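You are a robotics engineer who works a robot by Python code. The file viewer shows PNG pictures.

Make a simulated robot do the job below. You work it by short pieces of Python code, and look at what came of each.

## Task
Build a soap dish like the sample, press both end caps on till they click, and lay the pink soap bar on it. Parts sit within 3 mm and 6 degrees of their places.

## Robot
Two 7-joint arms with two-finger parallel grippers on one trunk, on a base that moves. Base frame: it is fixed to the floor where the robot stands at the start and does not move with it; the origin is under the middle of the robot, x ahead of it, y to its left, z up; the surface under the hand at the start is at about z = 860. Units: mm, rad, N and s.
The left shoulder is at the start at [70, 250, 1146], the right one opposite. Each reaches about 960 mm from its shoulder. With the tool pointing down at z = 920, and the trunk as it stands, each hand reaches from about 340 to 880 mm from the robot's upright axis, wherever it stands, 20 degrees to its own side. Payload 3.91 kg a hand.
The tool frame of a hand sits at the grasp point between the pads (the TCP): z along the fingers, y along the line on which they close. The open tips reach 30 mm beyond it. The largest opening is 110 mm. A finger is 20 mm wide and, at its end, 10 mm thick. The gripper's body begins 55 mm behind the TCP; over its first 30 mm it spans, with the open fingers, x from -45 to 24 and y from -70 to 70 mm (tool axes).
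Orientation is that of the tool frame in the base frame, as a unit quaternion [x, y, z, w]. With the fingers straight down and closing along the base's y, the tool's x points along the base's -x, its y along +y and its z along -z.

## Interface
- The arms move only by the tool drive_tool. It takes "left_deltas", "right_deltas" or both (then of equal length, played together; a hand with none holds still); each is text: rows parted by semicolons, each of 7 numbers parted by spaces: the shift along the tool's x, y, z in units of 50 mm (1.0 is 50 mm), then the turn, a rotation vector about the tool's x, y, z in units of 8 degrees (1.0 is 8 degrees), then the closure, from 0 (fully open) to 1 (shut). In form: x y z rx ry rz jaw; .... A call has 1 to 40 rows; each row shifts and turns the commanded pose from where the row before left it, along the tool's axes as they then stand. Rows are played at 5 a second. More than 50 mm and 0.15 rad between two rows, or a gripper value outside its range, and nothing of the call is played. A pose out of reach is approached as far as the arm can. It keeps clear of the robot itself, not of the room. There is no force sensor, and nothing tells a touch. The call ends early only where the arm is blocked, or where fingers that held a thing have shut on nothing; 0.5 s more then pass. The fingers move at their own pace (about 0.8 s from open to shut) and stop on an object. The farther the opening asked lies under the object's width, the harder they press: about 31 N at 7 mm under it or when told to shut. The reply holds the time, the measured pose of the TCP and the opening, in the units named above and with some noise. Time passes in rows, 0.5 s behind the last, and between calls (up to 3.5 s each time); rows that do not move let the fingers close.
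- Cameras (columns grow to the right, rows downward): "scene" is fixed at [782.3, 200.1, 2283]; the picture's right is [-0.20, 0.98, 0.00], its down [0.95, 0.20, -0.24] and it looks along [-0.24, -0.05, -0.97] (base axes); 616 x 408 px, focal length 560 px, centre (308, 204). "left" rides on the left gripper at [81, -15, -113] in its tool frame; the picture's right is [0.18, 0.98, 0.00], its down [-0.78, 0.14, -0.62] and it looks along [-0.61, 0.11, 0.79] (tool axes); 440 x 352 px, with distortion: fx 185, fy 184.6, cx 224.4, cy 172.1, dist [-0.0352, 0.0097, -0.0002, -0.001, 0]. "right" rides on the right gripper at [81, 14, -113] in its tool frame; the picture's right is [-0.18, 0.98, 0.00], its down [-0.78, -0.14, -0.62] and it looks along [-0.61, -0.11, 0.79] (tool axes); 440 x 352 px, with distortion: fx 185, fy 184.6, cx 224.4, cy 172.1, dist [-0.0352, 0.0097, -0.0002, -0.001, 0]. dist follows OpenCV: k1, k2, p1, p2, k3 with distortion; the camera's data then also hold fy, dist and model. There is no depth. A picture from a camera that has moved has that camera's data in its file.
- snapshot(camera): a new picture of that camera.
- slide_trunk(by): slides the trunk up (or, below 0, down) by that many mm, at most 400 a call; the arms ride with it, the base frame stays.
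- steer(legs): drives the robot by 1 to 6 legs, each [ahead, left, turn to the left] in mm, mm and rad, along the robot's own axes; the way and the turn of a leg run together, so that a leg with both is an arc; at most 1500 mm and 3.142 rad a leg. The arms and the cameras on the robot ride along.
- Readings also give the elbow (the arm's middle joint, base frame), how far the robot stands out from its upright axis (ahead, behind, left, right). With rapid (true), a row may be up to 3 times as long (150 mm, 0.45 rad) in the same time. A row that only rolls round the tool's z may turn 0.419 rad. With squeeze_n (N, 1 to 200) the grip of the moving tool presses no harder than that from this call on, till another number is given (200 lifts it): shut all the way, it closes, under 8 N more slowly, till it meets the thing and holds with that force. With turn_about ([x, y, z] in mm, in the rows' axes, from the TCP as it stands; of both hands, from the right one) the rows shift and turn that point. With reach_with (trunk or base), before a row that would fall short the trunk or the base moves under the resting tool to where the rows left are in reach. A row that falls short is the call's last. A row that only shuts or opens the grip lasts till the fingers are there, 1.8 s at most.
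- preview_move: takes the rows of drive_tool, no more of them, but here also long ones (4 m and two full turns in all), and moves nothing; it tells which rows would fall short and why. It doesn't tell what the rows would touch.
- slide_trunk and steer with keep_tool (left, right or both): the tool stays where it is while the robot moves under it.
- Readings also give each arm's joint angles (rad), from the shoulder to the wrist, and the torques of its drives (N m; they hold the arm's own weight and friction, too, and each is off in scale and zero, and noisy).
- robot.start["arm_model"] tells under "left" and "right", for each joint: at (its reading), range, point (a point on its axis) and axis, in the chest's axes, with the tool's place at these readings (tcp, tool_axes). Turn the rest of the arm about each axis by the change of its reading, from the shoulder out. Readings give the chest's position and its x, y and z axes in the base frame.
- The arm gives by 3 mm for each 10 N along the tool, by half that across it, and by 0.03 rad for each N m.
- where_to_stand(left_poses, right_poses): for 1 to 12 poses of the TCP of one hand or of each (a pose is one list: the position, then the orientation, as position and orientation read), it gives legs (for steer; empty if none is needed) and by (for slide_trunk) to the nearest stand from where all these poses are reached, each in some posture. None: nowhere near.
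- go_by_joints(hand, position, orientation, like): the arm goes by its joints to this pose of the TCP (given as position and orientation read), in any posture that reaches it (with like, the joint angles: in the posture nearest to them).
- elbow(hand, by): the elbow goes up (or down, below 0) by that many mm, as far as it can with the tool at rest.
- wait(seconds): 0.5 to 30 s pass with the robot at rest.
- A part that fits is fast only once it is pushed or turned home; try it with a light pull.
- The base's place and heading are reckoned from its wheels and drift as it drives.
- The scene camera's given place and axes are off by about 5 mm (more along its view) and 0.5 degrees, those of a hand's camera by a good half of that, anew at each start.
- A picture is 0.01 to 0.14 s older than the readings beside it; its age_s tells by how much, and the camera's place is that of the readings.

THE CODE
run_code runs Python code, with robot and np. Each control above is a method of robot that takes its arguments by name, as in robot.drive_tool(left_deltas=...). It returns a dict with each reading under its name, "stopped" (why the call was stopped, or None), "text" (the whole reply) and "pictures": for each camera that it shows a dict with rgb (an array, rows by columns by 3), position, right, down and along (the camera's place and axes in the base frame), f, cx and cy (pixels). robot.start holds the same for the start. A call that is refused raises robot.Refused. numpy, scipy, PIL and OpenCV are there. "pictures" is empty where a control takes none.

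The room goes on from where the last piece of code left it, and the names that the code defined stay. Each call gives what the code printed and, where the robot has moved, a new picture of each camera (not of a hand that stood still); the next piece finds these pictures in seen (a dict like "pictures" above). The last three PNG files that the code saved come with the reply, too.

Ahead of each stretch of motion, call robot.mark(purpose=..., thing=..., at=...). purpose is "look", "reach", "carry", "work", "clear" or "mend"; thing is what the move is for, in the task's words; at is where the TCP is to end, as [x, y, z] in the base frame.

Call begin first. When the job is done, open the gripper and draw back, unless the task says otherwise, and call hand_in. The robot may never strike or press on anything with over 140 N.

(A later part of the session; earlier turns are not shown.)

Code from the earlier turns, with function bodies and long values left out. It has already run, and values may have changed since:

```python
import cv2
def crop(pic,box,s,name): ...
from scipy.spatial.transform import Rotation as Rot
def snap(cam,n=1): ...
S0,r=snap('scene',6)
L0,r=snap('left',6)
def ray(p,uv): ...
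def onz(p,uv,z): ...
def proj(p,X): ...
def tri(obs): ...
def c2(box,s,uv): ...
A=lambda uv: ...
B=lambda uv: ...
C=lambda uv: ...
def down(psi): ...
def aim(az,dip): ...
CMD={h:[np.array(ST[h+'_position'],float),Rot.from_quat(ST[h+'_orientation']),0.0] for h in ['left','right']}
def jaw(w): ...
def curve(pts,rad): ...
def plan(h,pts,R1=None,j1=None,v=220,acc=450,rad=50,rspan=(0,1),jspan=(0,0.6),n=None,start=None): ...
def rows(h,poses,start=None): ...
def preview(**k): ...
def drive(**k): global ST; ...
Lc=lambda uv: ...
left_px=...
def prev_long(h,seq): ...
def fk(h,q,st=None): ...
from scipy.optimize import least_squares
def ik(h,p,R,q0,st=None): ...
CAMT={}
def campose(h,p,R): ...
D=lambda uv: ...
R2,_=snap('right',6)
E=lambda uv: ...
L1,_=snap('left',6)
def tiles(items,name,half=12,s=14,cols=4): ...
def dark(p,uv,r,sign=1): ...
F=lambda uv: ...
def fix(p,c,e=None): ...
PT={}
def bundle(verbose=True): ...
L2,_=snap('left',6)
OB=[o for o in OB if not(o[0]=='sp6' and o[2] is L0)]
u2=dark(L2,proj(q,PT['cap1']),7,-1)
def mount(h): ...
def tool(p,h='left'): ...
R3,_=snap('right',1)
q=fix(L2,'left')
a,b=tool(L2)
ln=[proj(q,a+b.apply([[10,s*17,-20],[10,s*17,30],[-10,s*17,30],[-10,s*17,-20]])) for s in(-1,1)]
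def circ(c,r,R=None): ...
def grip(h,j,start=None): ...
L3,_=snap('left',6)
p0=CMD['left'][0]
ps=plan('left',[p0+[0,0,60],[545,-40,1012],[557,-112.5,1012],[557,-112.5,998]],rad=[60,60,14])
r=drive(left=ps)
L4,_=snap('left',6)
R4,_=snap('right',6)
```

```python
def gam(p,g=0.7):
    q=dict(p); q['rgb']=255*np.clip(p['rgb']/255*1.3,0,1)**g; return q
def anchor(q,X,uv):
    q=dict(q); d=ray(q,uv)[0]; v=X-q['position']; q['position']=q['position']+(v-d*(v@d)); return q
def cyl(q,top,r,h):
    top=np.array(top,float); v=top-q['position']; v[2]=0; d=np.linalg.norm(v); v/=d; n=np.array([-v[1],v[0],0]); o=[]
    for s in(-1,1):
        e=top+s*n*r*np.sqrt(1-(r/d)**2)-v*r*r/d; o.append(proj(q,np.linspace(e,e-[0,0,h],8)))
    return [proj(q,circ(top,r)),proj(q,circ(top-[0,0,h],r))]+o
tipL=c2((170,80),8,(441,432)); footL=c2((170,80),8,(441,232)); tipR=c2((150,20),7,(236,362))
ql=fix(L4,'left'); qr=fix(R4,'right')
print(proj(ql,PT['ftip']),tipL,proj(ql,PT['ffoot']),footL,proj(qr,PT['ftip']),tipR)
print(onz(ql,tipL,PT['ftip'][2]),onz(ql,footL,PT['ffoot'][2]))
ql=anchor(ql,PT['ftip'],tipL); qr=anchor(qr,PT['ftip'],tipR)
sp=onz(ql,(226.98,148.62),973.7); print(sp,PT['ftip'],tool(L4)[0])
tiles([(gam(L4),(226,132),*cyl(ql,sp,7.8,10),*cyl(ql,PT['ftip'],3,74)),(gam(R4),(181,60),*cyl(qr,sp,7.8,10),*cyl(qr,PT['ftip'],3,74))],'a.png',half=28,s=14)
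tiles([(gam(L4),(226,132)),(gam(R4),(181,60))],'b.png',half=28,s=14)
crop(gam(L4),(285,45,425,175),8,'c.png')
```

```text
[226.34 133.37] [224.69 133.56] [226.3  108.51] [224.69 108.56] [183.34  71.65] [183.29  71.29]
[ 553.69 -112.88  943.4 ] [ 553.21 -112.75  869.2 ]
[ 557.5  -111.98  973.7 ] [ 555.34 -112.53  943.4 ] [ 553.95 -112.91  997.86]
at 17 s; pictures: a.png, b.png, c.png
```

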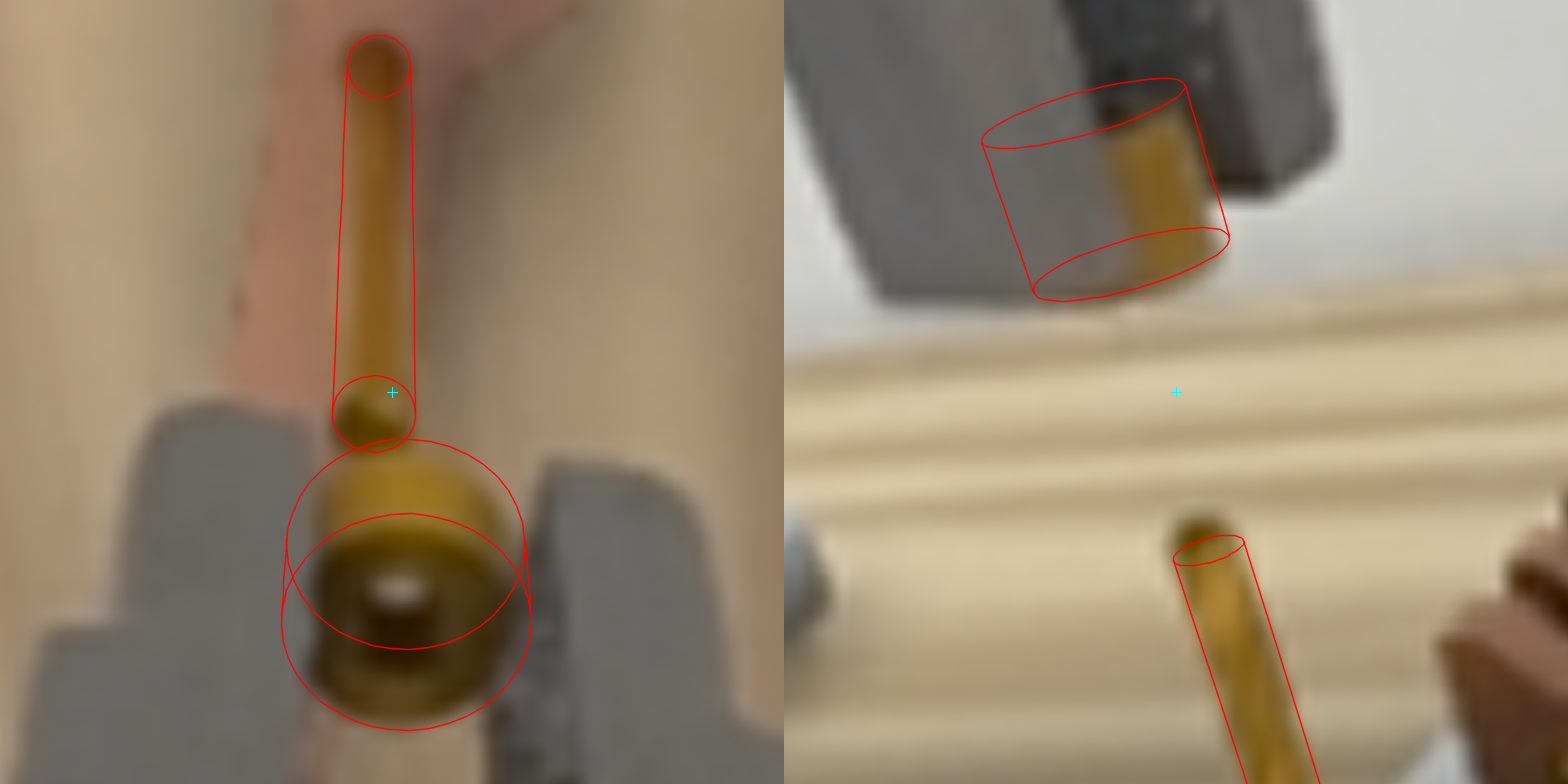

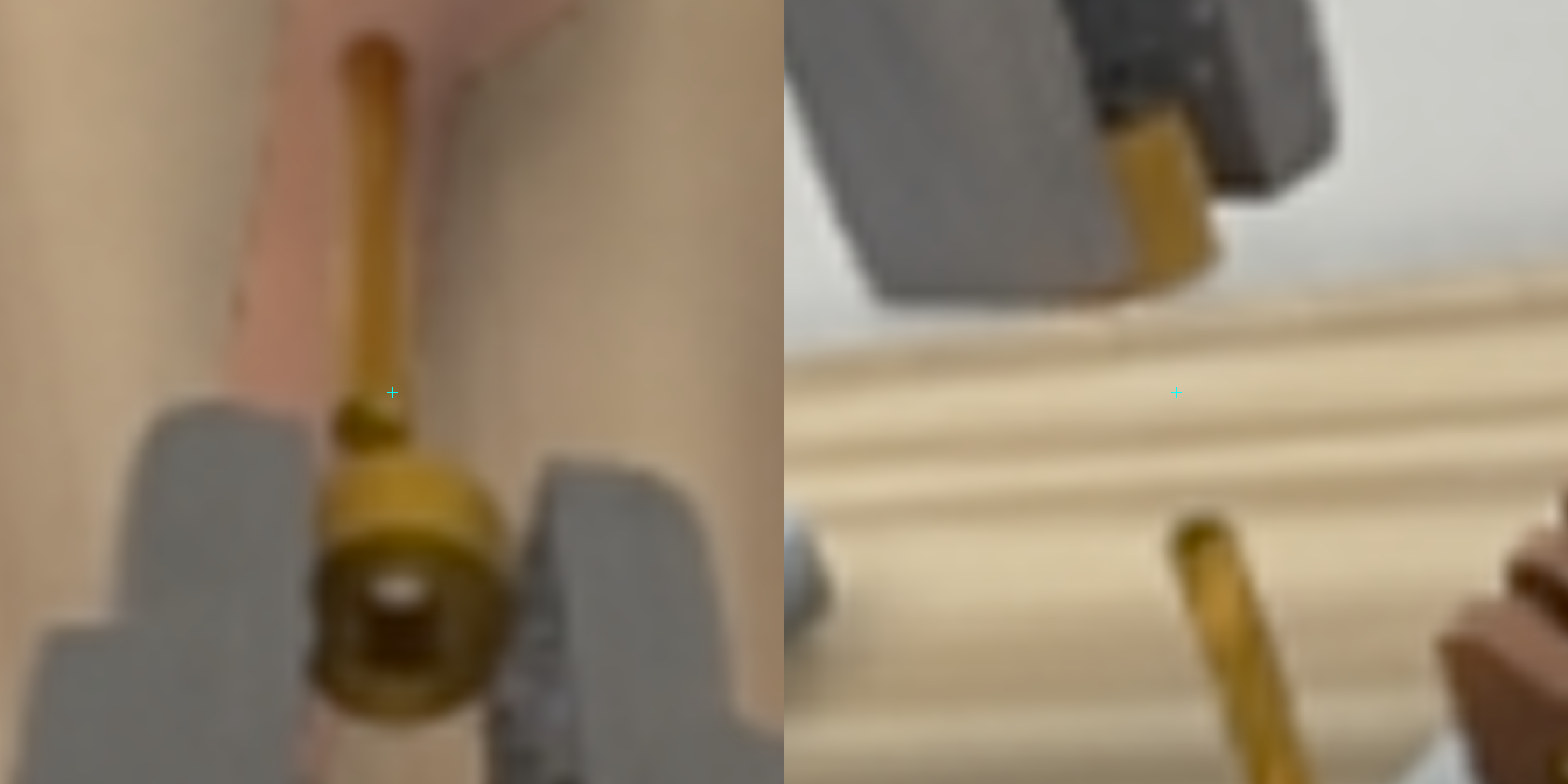

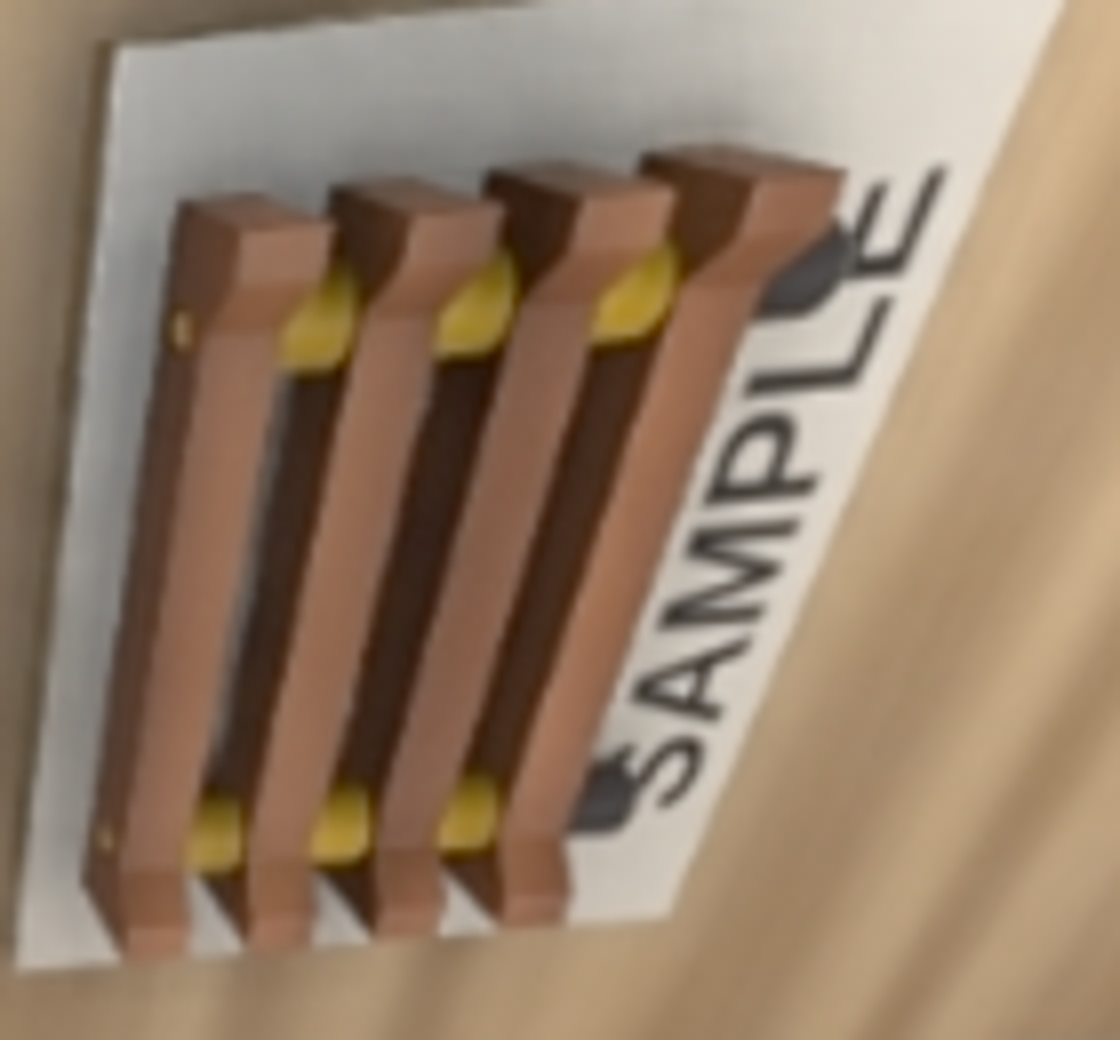

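```python
r=drive(left=plan('left',[CMD['left'][0]+[-2.1,-0.3,-14.5]],v=50,acc=150))
L5,_=snap('left',6); R5,_=snap('right',6)
def shift(pa,pb,uv,half=10,search=8):
    u,v=int(round(uv[0])),int(round(uv[1]))
    f=lambda p:p['rgb'].astype(np.float32)
    T=f(pa)[v-half:v+half+1,u-half:u+half+1]; I=f(pb)[v-half-search:v+half+search+1,u-half-search:u+half+search+1]
    T=cv2.resize(T,None,fx=6,fy=6,interpolation=cv2.INTER_CUBIC); I=cv2.resize(I,None,fx=6,fy=6,interpolation=cv2.INTER_CUBIC)
    m=cv2.matchTemplate(I,T,cv2.TM_CCOEFF_NORMED); _,mx,_,loc=cv2.minMaxLoc(m)
    return np.array(loc)/6-search,mx
tipR=tipR+[-0.25,0]
sh,mx=shift(R4,R5,tipR+[1,3],6); print(sh,mx)
qr=anchor(fix(R5,'right'),PT['ftip'],tipR+sh); ql=fix(L5,'left')
sp=PT['ftip']+[0,0,15]
print(proj(ql,PT['ffoot']),tool(L5)[0])
ql=anchor(ql,sp,(226.98,148.62))
tiles([(gam(L5),(226,132),*cyl(ql,sp,7,10),*cyl(ql,PT['ftip'],2.5,74)),(gam(R5),(181,64),*cyl(qr,sp,7,10),*cyl(qr,PT['ftip'],2.5,74))],'a.png',half=28,s=14)
```

```text
left rows 4 t 17.8 pos [552.7, -112.2, 982.3] err [-2.2  0.6 -1.2] rot err [0.34 0.31 0.32] w 12.7
[0.17 0.67] 0.8854315876960754
[227.83 113.4 ] [ 552.12 -112.22  981.74]
at 18 s; pictures: scene, left, a.png
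```

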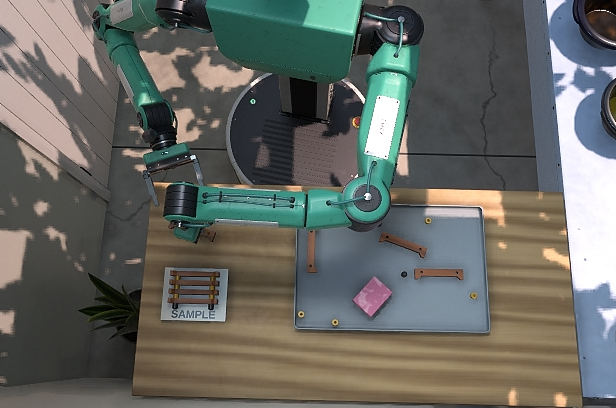

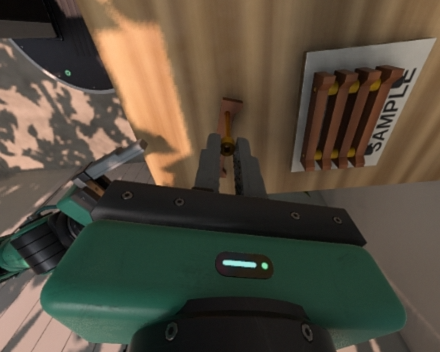

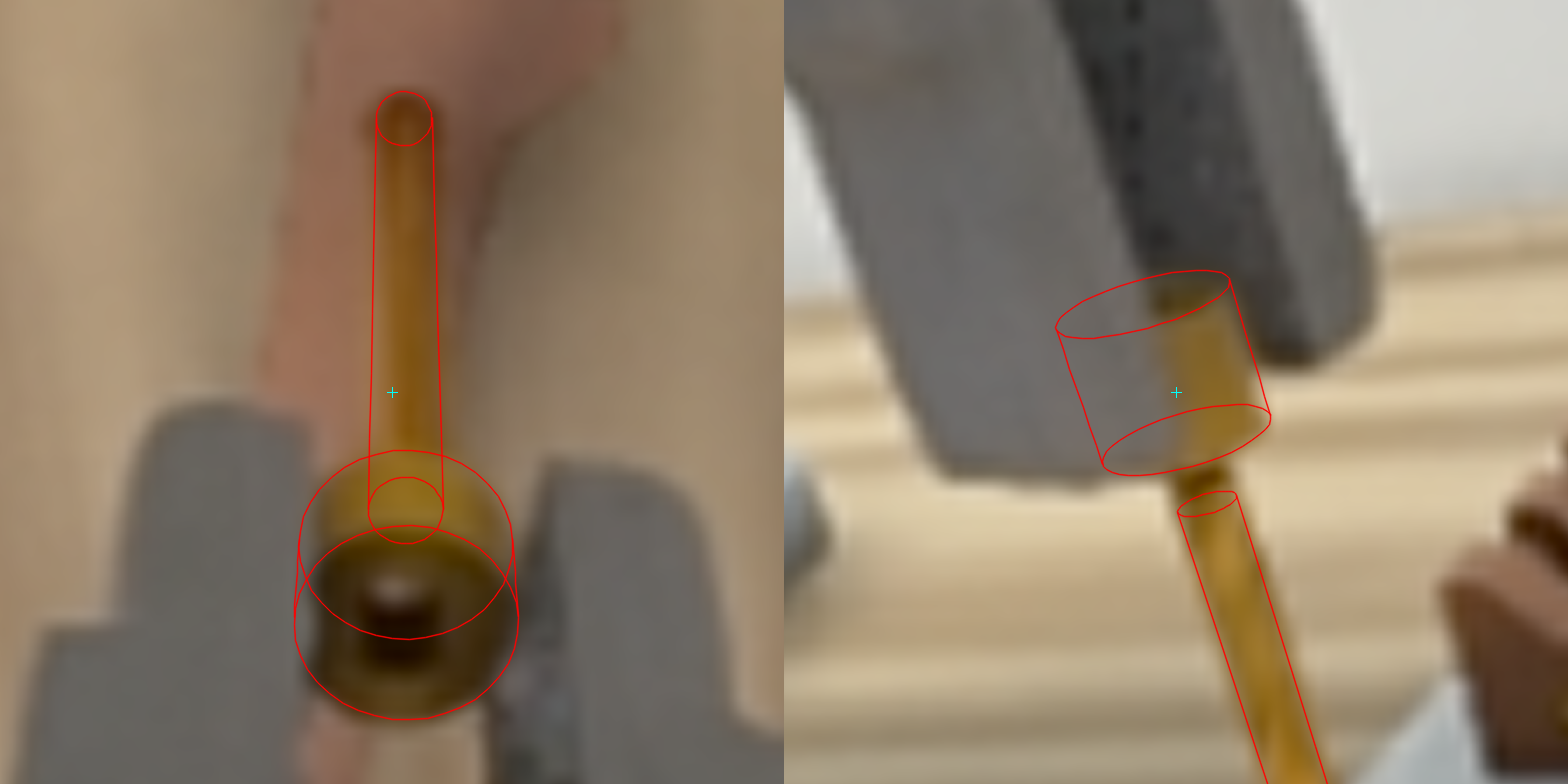

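```python
r=drive(left=plan('left',[CMD['left'][0]+[0,-0.3,-14]],v=30,acc=100))
L6,_=snap('left',4); R6,_=snap('right',4)
tiles([(gam(L6),(226,140)),(gam(R6),(190,95))],'a.png',half=48,s=8)
print(shift(R5,R6,(200,128),10),shift(R5,R6,(255,82),6))
```

```text
left rows 4 t 19.1 pos [552.5, -112.7, 968.2] err [-2.4  0.4 -1.3] rot err [0.34 0.31 0.16] w 12.7
(array([-0.17,  0.  ]), 0.9846193790435791) (array([0., 0.]), 0.9493948221206665)
at 19 s; pictures: scene, left, a.png
```

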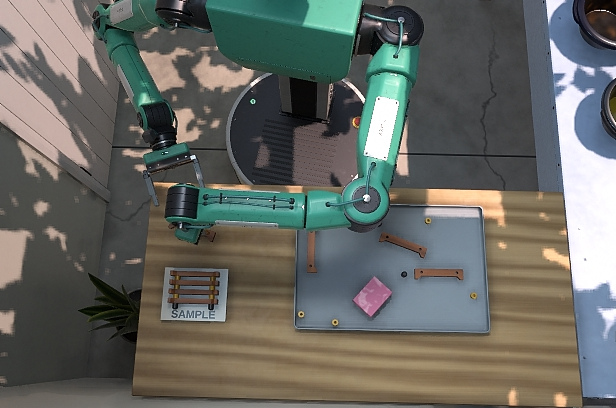

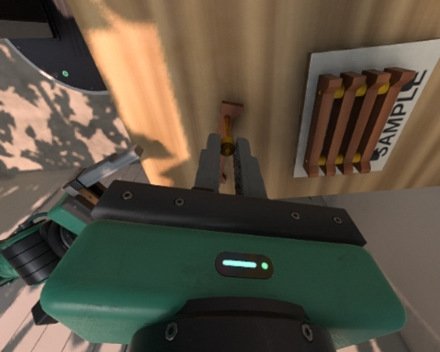

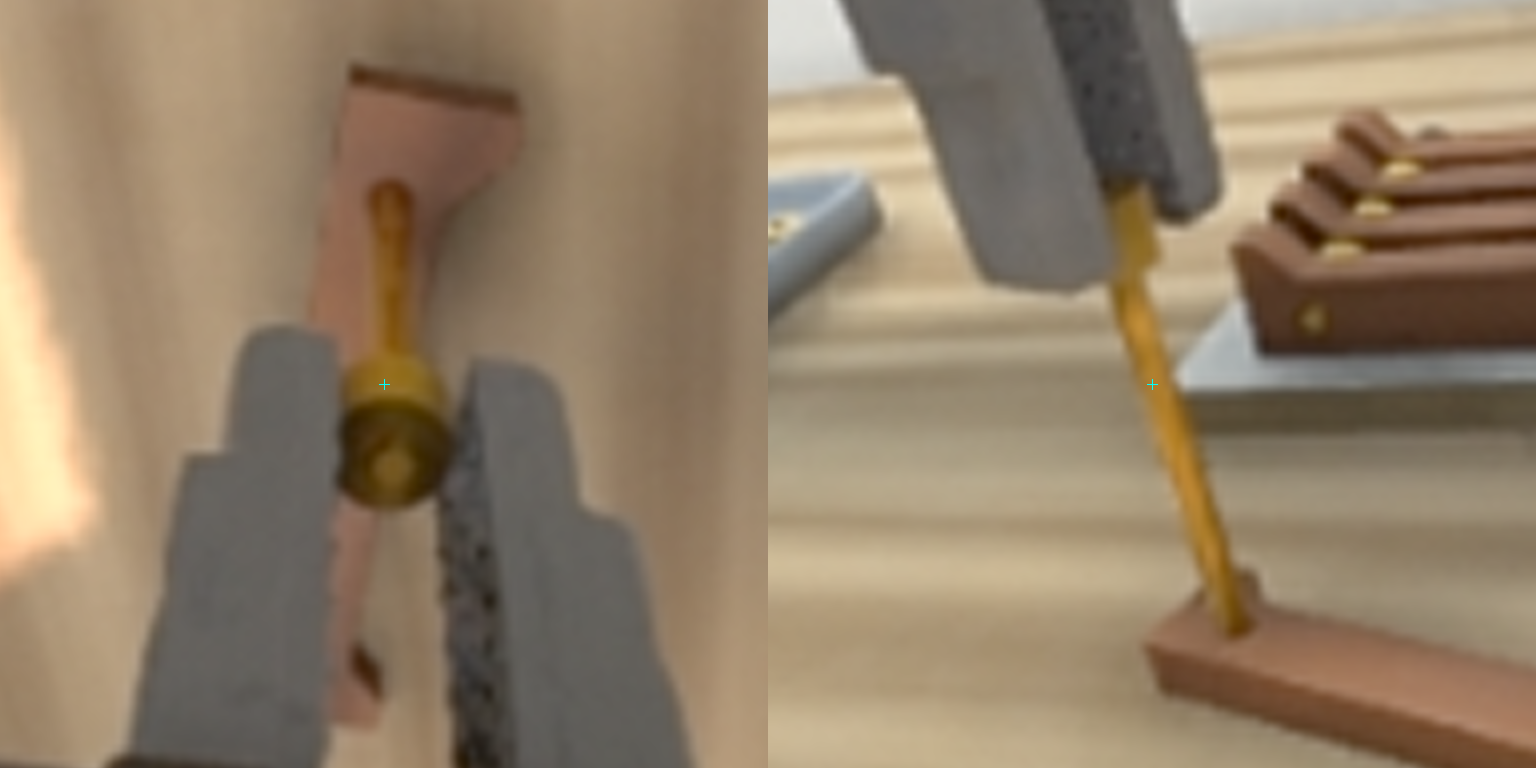

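```python
ps=plan('left',[CMD['left'][0]+[0,0,-63]],v=70,acc=200); ps+=grip('left',jaw(30),ps[-1])
print(preview(left=ps))
r=drive(left=ps)
L7,_=snap('left',4); R7,_=snap('right',4)
tiles([(gam(L7),(226,150)),(gam(R7),(210,105))],'a.png',half=48,s=8)
qs=fix(S0,'scene')
TR=[onz(qs,B(uv),872) for uv in [(75,50),(1187,70),(1230,825),(55,800)]]
print(TR)
for n in ['sp1','sp3','sp4','sp5','sp6','cap1']:
    print(n,[round(float(np.cross((TR[(i+1)%4]-TR[i])/np.linalg.norm(TR[(i+1)%4]-TR[i]),PT[n]-TR[i])[2]),1) for i in range(4)])
print(CMD['left'][0])
```

```text
every row is in reach
left rows 8 t 20.9 pos [552.8, -112.4, 905.1] err [-2.1  0.7 -1.4] rot err [0.51 0.46 0.16] w 30.2
[array([430.44,  92.79, 872.  ]), array([337.87, 562.12, 872.  ]), array([648.81, 622.41, 872.  ]), array([740.48, 153.35, 872.  ])]
sp1 [-26.0, -415.3, -290.0, -63.0]
sp3 [-39.2, -141.9, -277.3, -336.5]
sp4 [-228.4, -34.4, -88.3, -443.6]
sp5 [-281.4, -461.5, -34.5, -16.5]
sp6 [-299.3, -377.9, -16.8, -100.0]
cap1 [-49.8, -268.0, -266.5, -210.3]
[ 554.9 -113.1  906.5]
at 21 s; pictures: scene, left, a.png
```

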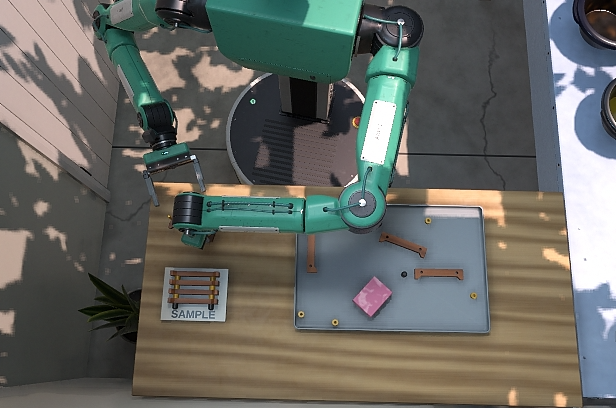

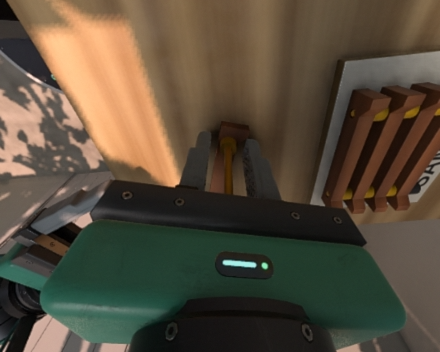

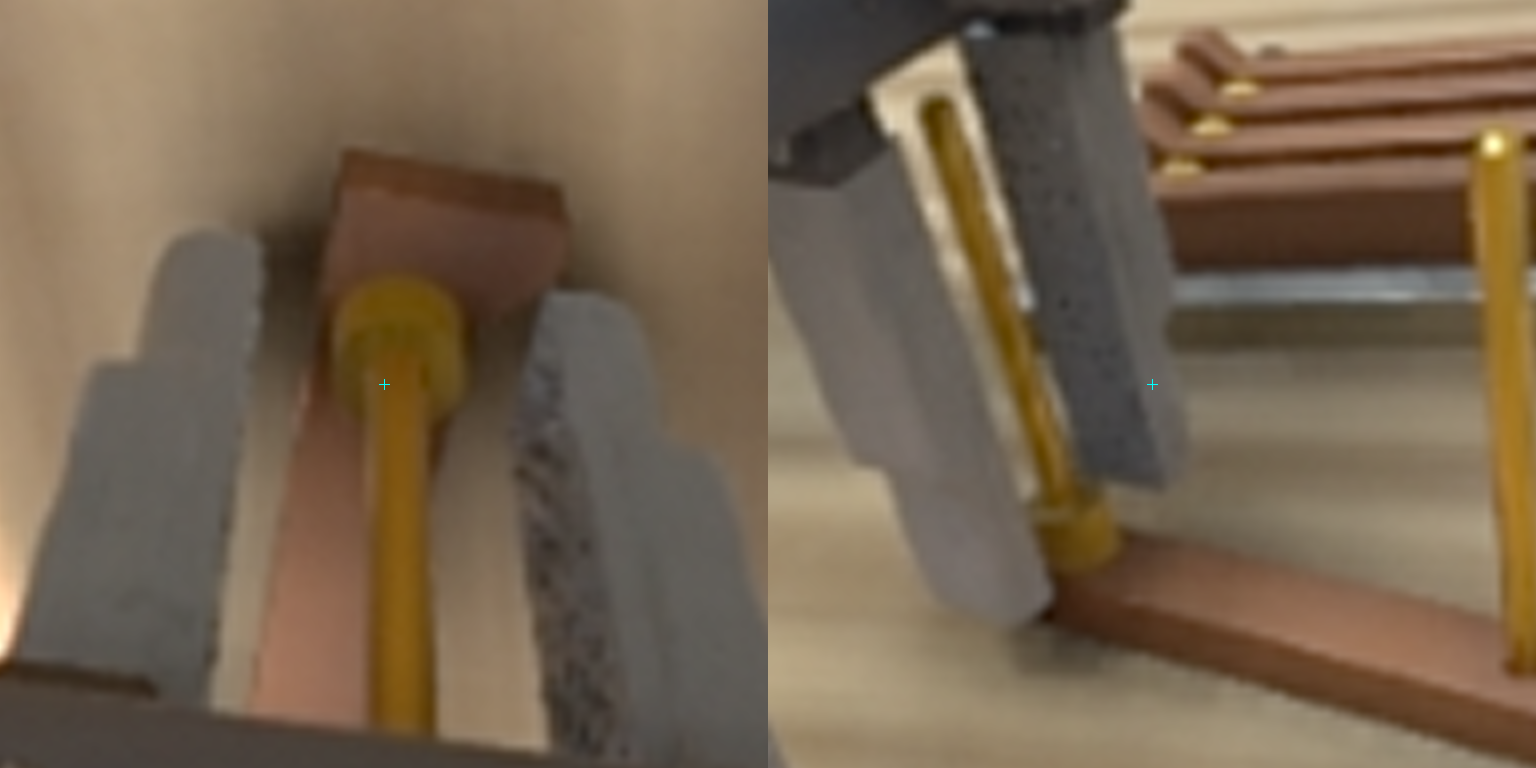

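```python
OFF=np.array([1.8,-0.4,0])
def pos(): return CMD['left'][0].copy()
def mark(purpose,thing,at): robot.mark(purpose=purpose,thing=thing,at=[round(float(x),1) for x in at])
mark('clear','spacer',pos()+[2,20,85])
r=drive(left=plan('left',[pos()+[0,0,55],pos()+[2,20,85]],rad=25))
tg=np.r_[PT['sp1'][:2],915]+OFF
mark('reach','spacer',np.r_[PT['sp1'][:2],897])
ps=plan('left',[tg+[8,-20,65],tg],down(-10),jaw(30),rad=60,rspan=(0.05,0.92))
print(preview(left=ps))
r=drive(left=ps)
L8,_=snap('left',4)
def toolcam():
    t,M=mount('left'); q={k:v for k,v in L0.items() if k not in('rgb','all')}
    q['position']=t; q['right'],q['down'],q['along']=M.T
    q=fix(q,'left'); q['position']=q['position']-TOFF; return q
TOFF=np.zeros(3); TOFF=np.array([0,onz(toolcam(),(226.9,148.62),23.7)[1],0]); TC=toolcam()
print(TOFF,onz(TC,(226.9,148.62),23.7))
def meas_sp(L,ztop=873.8,sign=1,rr=5):
    zt=pos()[2]-ztop; uv=dark(L,proj(TC,[0,0,zt]),rr,sign); X=onz(TC,uv,zt)
    tiles([(gam(L),uv,proj(TC,circ(X,7)),proj(TC,circ(X+[0,0,10],7)))],'a.png',half=36,s=10)
    d=CMD['left'][1].apply([X[0],X[1],0]); print('uv',uv,'tool',X,'world shift',d); return d
d=meas_sp(L8)
```

```text
left rows 5 t 22.3 pos [554.6, -93.9, 992.5] err [-2.3 -0.8  1. ] rot err [0.43 0.38 0.32] w 30.2
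every row is in reach
left rows 18 t 26.9 pos [442.6, 161.7, 915.2] err [-2.97  2.49  0.2 ] rot err [ 0.11 -0.01 -0.21] w 30.2
[0.  1.9 0. ] [ 0.92  0.   23.7 ]
uv [225.61 138.63] tool [ 1.22 -1.13 41.2 ] world shift [-1.4 -0.9  0. ]
at 27 s; pictures: scene, left, a.png
```

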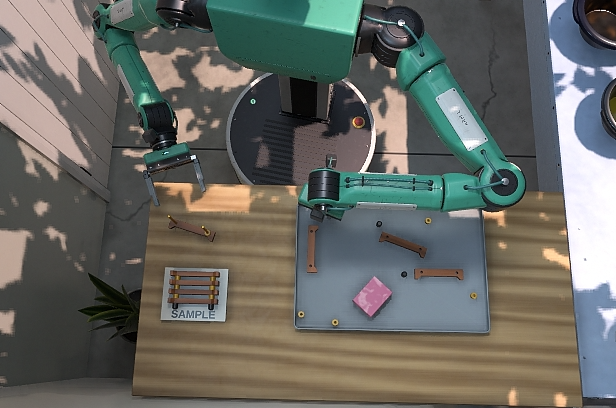

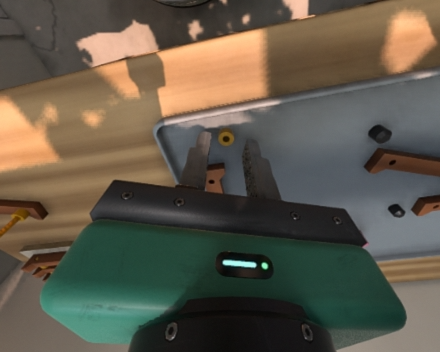

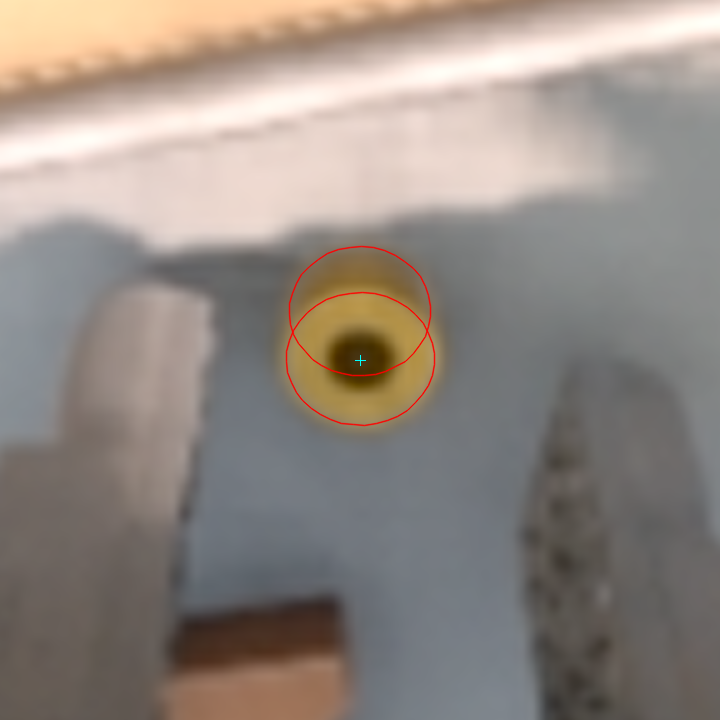

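```python
def take(d,z,j=1.0):
    d=d-CMD['left'][1].apply([0.9,0,0])
    ps=plan('left',[np.r_[pos()[:2]+d[:2],z]],v=60,acc=200); ps+=grip('left',j,ps[-1])
    return drive(left=ps)
r=take(d,897)
L9,_=snap('left',4); d=meas_sp(L9)
assert 10<r['left_gripper_width']<16
UVH=dark(L9,(227,148.6),5)
tg=np.r_[PT['ntip'][:2],998]+[0.5,-2,0]
mark('carry','spacer',np.r_[PT['ntip'][:2],905])
ps=plan('left',[pos()+[0,0,60],tg+[-35,150,14],tg+[0,0,14],tg],down(-25),rad=[60,60,14],rspan=(0.1,0.9))
t=preview(left=ps); print(t); assert 'every' in t
r=drive(left=ps)
L10,_=snap('left',6); R10,_=snap('right',6)
tiles([(gam(L10),(226,132)),(gam(R10),(254,62))],'a.png',half=28,s=14)
```

```text
left rows 5 t 28.3 pos [444.0, 157.4, 896.5] err [-1.05 -0.75 -0.5 ] rot err [ 0.12  0.1  -0.21] w 13.1
uv [226.65 148.57] tool [ 1.22 -0.28 23.2 ] world shift [-1.25 -0.07  0.  ]
every row is in reach
left rows 13 t 31.9 pos [546.4, -203.1, 998.9] err [-1.36 -0.65  0.9 ] rot err [0.25 0.06 0.18] w 13.1
at 32 s; pictures: scene, left, a.png
```

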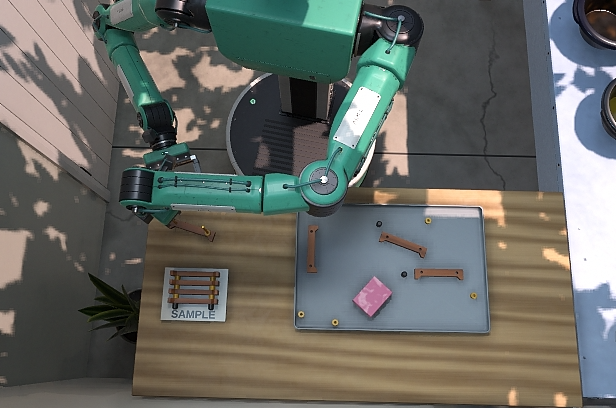

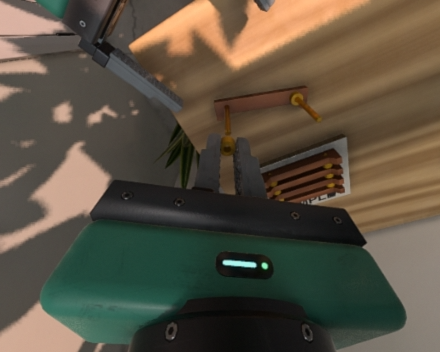

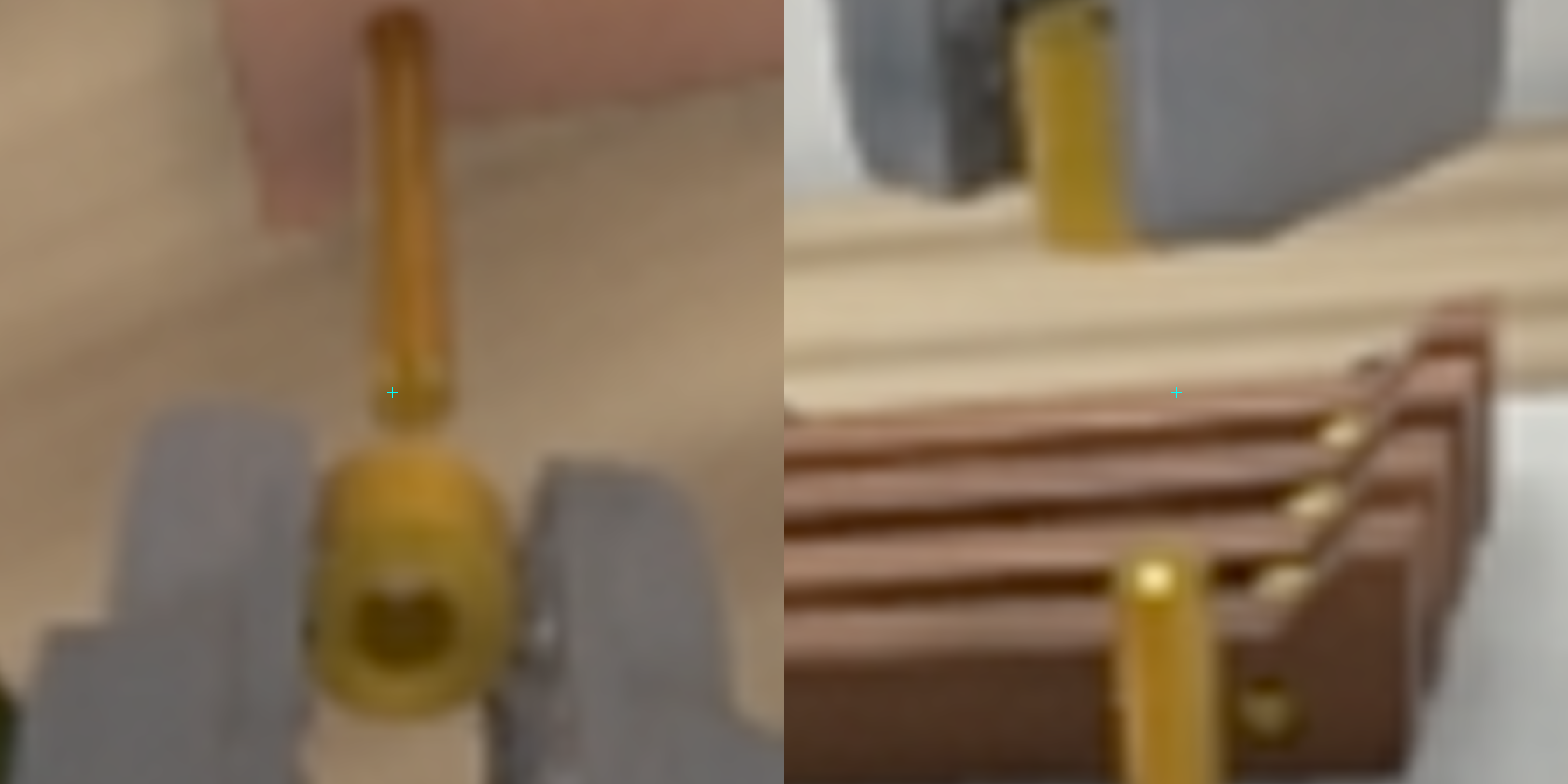

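```python
def T(c,t,half=28,s=14): return np.array(c)+(np.array([t[0]%(2*half*s),t[1]%(2*half*s)])-half*s)/s
def dpoly(ln,uv):
    a=ln[:-1];b=ln[1:];t=np.clip(((uv-a)*(b-a)).sum(1)/(((b-a)**2).sum(1)+1e-12),0,1); e=uv-(a+t[:,None]*(b-a))
    i=np.argmin((e**2).sum(1)); d=(b-a)[i]; return (d[0]*e[i,1]-d[1]*e[i,0])/np.linalg.norm(d)
def align(L,R,rod,tipL,topL,tipR,edgeR,botR,zt,r=7.1,h=10,cl=(226,132),cr=None):
    X=PT[rod]; ql=anchor(fix(L,'left'),X,tipL); qr=anchor(fix(R,'right'),X,tipR)
    s0=onz(ql,topL,zt); print('left only',s0-X)
    def f(s):
        c=cyl(qr,s,r,h); e=min([dpoly(c[2],edgeR),dpoly(c[3],edgeR)],key=abs)
        fr=circ(s-[0,0,h],r); v=s-qr['position']; 
        a0=np.arctan2(-v[1],-v[0]); t=a0+np.linspace(-1.5,1.5,30); fr=s-[0,0,h]+r*np.stack([np.cos(t),np.sin(t),0*t],1)
        return np.r_[(proj(ql,s)-topL)/[0.25,0.6],e/0.4,dpoly(proj(qr,fr),botR)/0.6,(s[2]-zt)/1.0]
    o=least_squares(f,s0); s=o.x; print('both',s-X,'res',o.fun,'top z',s[2])
    tiles([(gam(L),cl,*cyl(ql,s,r,h),*cyl(ql,X,2.7,74)),(gam(R),tipR-[0,12],*cyl(qr,s,r,h),*cyl(qr,X,2.7,74))],'a.png',half=28,s=14)
    return s-X
cL=(226,132);cN=(254,62);cF=(181,60)
e=align(L10,R10,'ntip',T(cL,(412,392)),T(cL,(406,622)),T(cN,(1162,585)),T(cN,(1033,170)),T(cN,(1110,254)),974.5)
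ql=fix(L10,'left'); print(onz(ql,T(cL,(412,392)),943.4),onz(ql,T(cL,(400,36)),869.3))
```

```text
left only [ 0.54 -0.98 31.18]
both [ 0.72 -1.05 31.14] res [-0.1   0.28 -0.19 -0.1  -0.04] top z 974.4575590162068
[ 545.5  -198.25  943.4 ] [ 544.46 -198.07  869.3 ]
at 32 s; pictures: a.png
```

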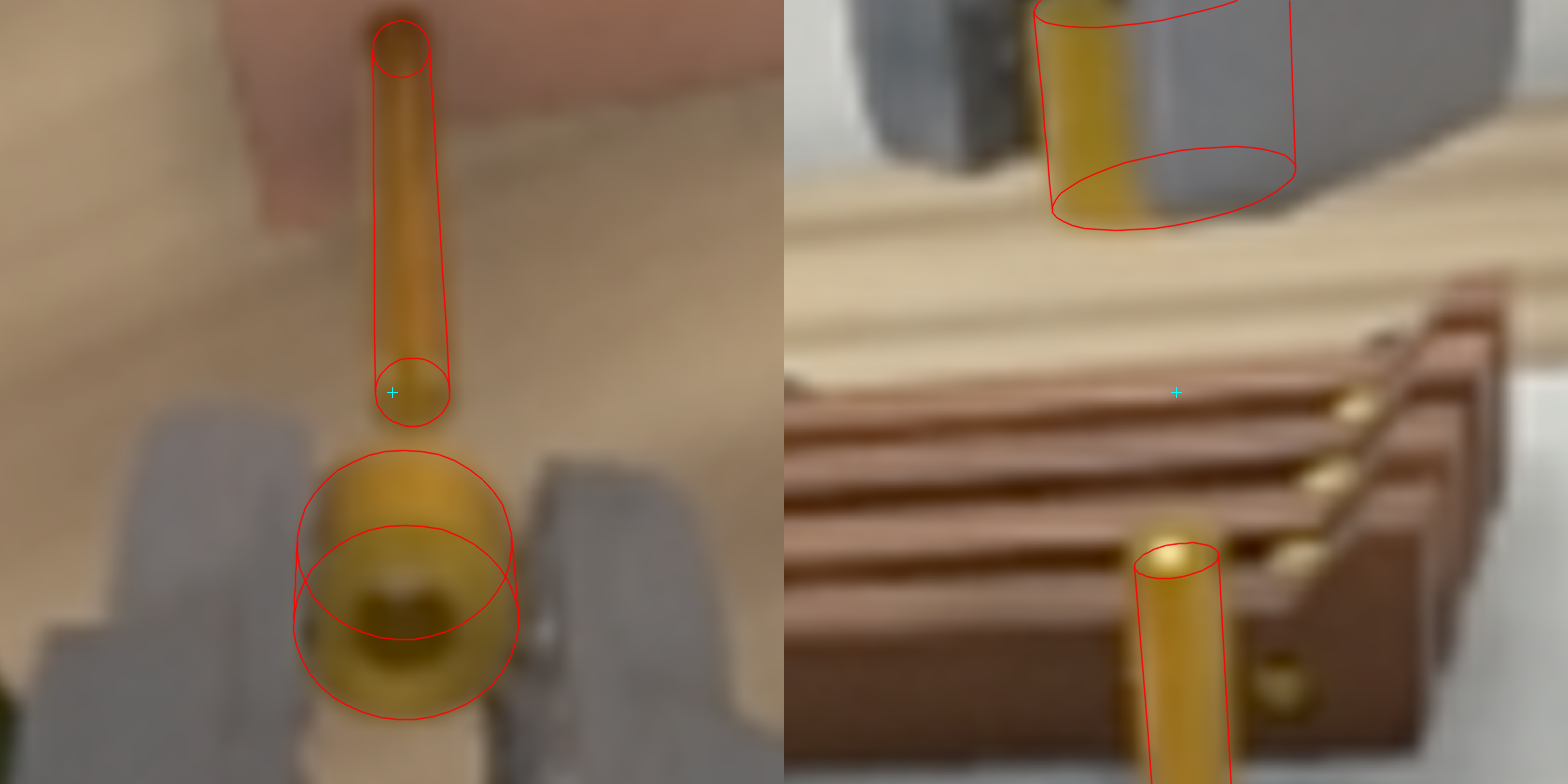

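```python
def thread(e,gap,total,R1=None):
    # e: part minus rod (xy); gap: free height over the tip; total: whole way down
    p,R,j=CMD['left']; R1=R1 or R; rv=(R1*R.inv()).as_rotvec()
    zs=list(np.array([0.15,0.45,0.72,0.9])*gap); ws=[0.35,0.8,1,1]
    z=zs[-1]
    for st in [2.5,3,4,6,9,12,14,14,14,14,14]:
        rem=total-z
        if rem<1e-6: break
        z+=min(st,rem if rem<4 else max(rem*0.6,2)); zs.append(z); ws.append(1)
    if total-z>1e-6: zs.append(total); ws.append(1)
    return [(p+[-e[0]*w,-e[1]*w,-z],Rot.from_rotvec(rv*w)*R,j) for z,w in zip(zs,ws)]
ps=thread(e,18,93.5)
t=preview(left=ps); print(t); assert 'every' in t
r=drive(left=ps)
def check():
    L,_=snap('left',3); R,_=snap('right',3)
    tiles([(gam(L),(226,130)),(gam(R),(230,105))],'a.png',half=64,s=6); return L,R
L11,R11=check(); print(pos())
```

```text
every row is in reach
left rows 15 t 35.2 pos [544.7, -201.1, 904.2] err [-2.33  0.3  -0.3 ] rot err [0.25 0.06 0.18] w 13.1
[ 547.03 -201.4   904.5 ]
at 35 s; pictures: scene, left, a.png
```

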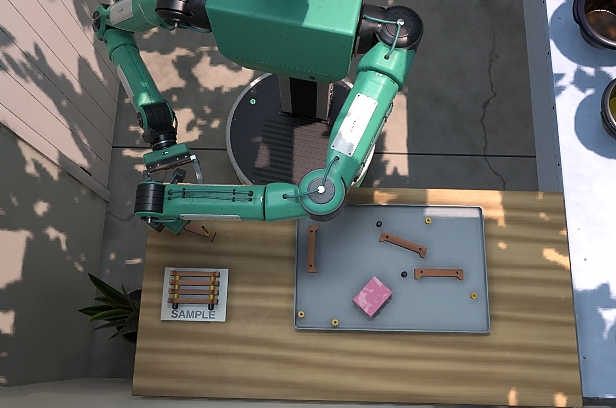

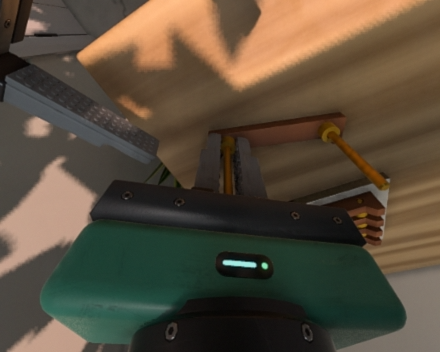

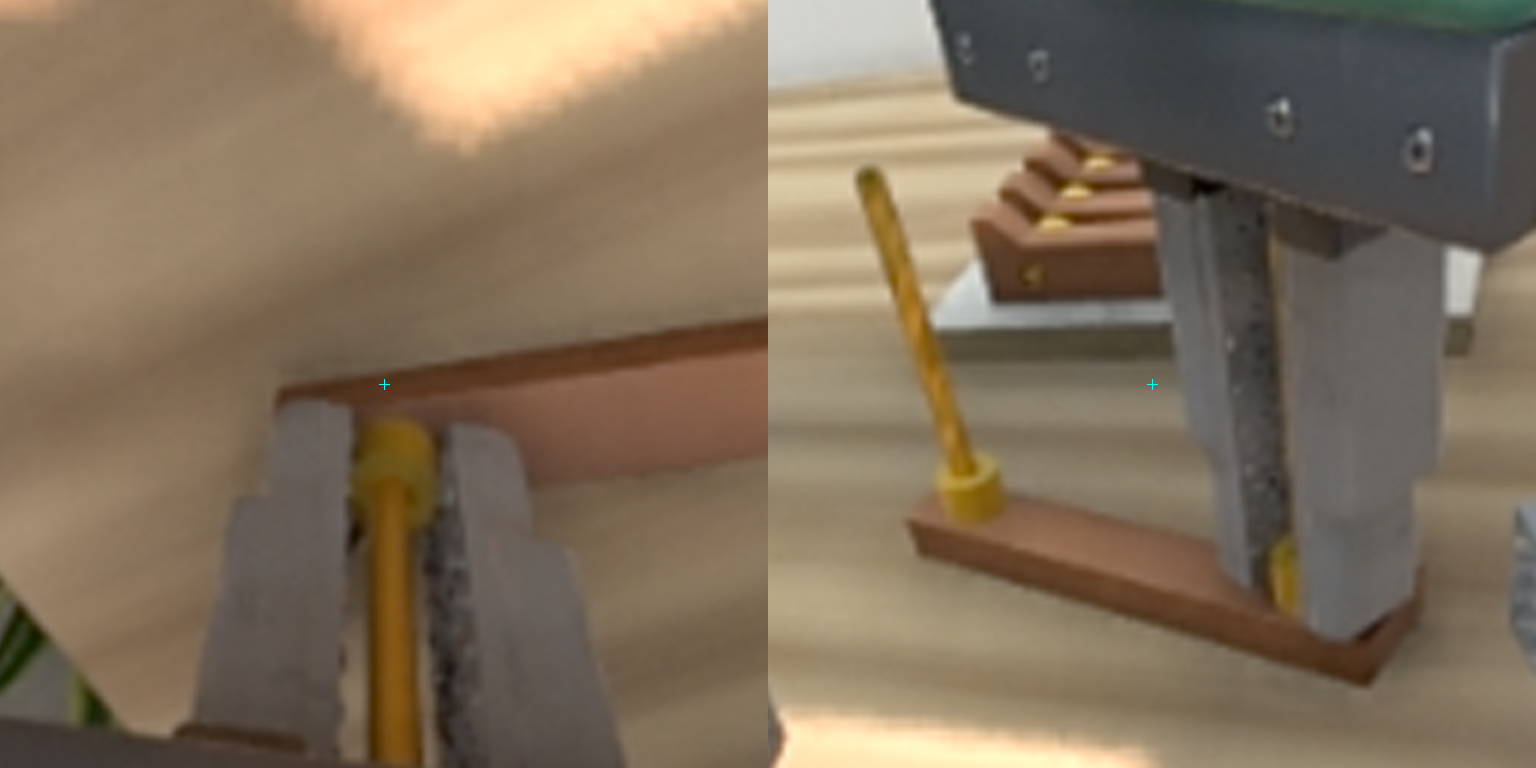

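```python
print(proj(TC,[[-44,0,21],[-40,0,21],[-36,0,21],[44,0,21],[-44,0,55],[44,0,55]]))
def release(w,pts,thing,**k):
    mark('clear',thing,pts[-1])
    ps=grip('left',jaw(w)); ps+=plan('left',pts,start=ps[-1],**k)
    return drive(left=ps)
r=release(30,[np.r_[pos()[:2],990]],'spacer')
def slatpose(a,b):
    c=(PT[a]+PT[b])/2; d=PT[b]-PT[a]; return c,np.degrees(np.arctan2(d[1],d[0]))
c,psi=slatpose('s1a','s1b'); print(c,psi)
tg=np.r_[c[:2],918]+[1.2,-1.2,0]+down(psi).apply([-4,0,0])
mark('reach','slat',np.r_[tg[:2],897])
ps=plan('left',[tg+[0,-20,75],tg],down(psi),jaw(34),rad=70,rspan=(0.05,0.92),jspan=(0.2,0.4))
t=preview(left=ps); print(t); assert 'every' in t
r=drive(left=ps)
L12,_=snap('left',5); R12,_=snap('right',6)
crop(gam(L12),(170,70,300,210),8,'a.png')
crop(R12,(160,35,300,175),7,'b.png')
```

```text
[[218.57 187.88]
 [219.21 184.98]
 [219.87 182.  ]
 [238.08  99.97]
 [219.34 167.73]
 [235.81  88.08]]
left rows 6 t 37.0 pos [543.9, -201.6, 989.0] err [-3.13 -0.2  -1.  ] rot err [0.27 0.17 0.18] w 30.1
[538.83 151.89 875.78] 10.56399017663485
every row is in reach
left rows 12 t 40.5 pos [542.5, 150.1, 918.0] err [-1.46 -1.33  0.  ] rot err [-0.03  0.34 -0.12] w 33.1
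at 41 s; pictures: scene, left, a.png, b.png
```

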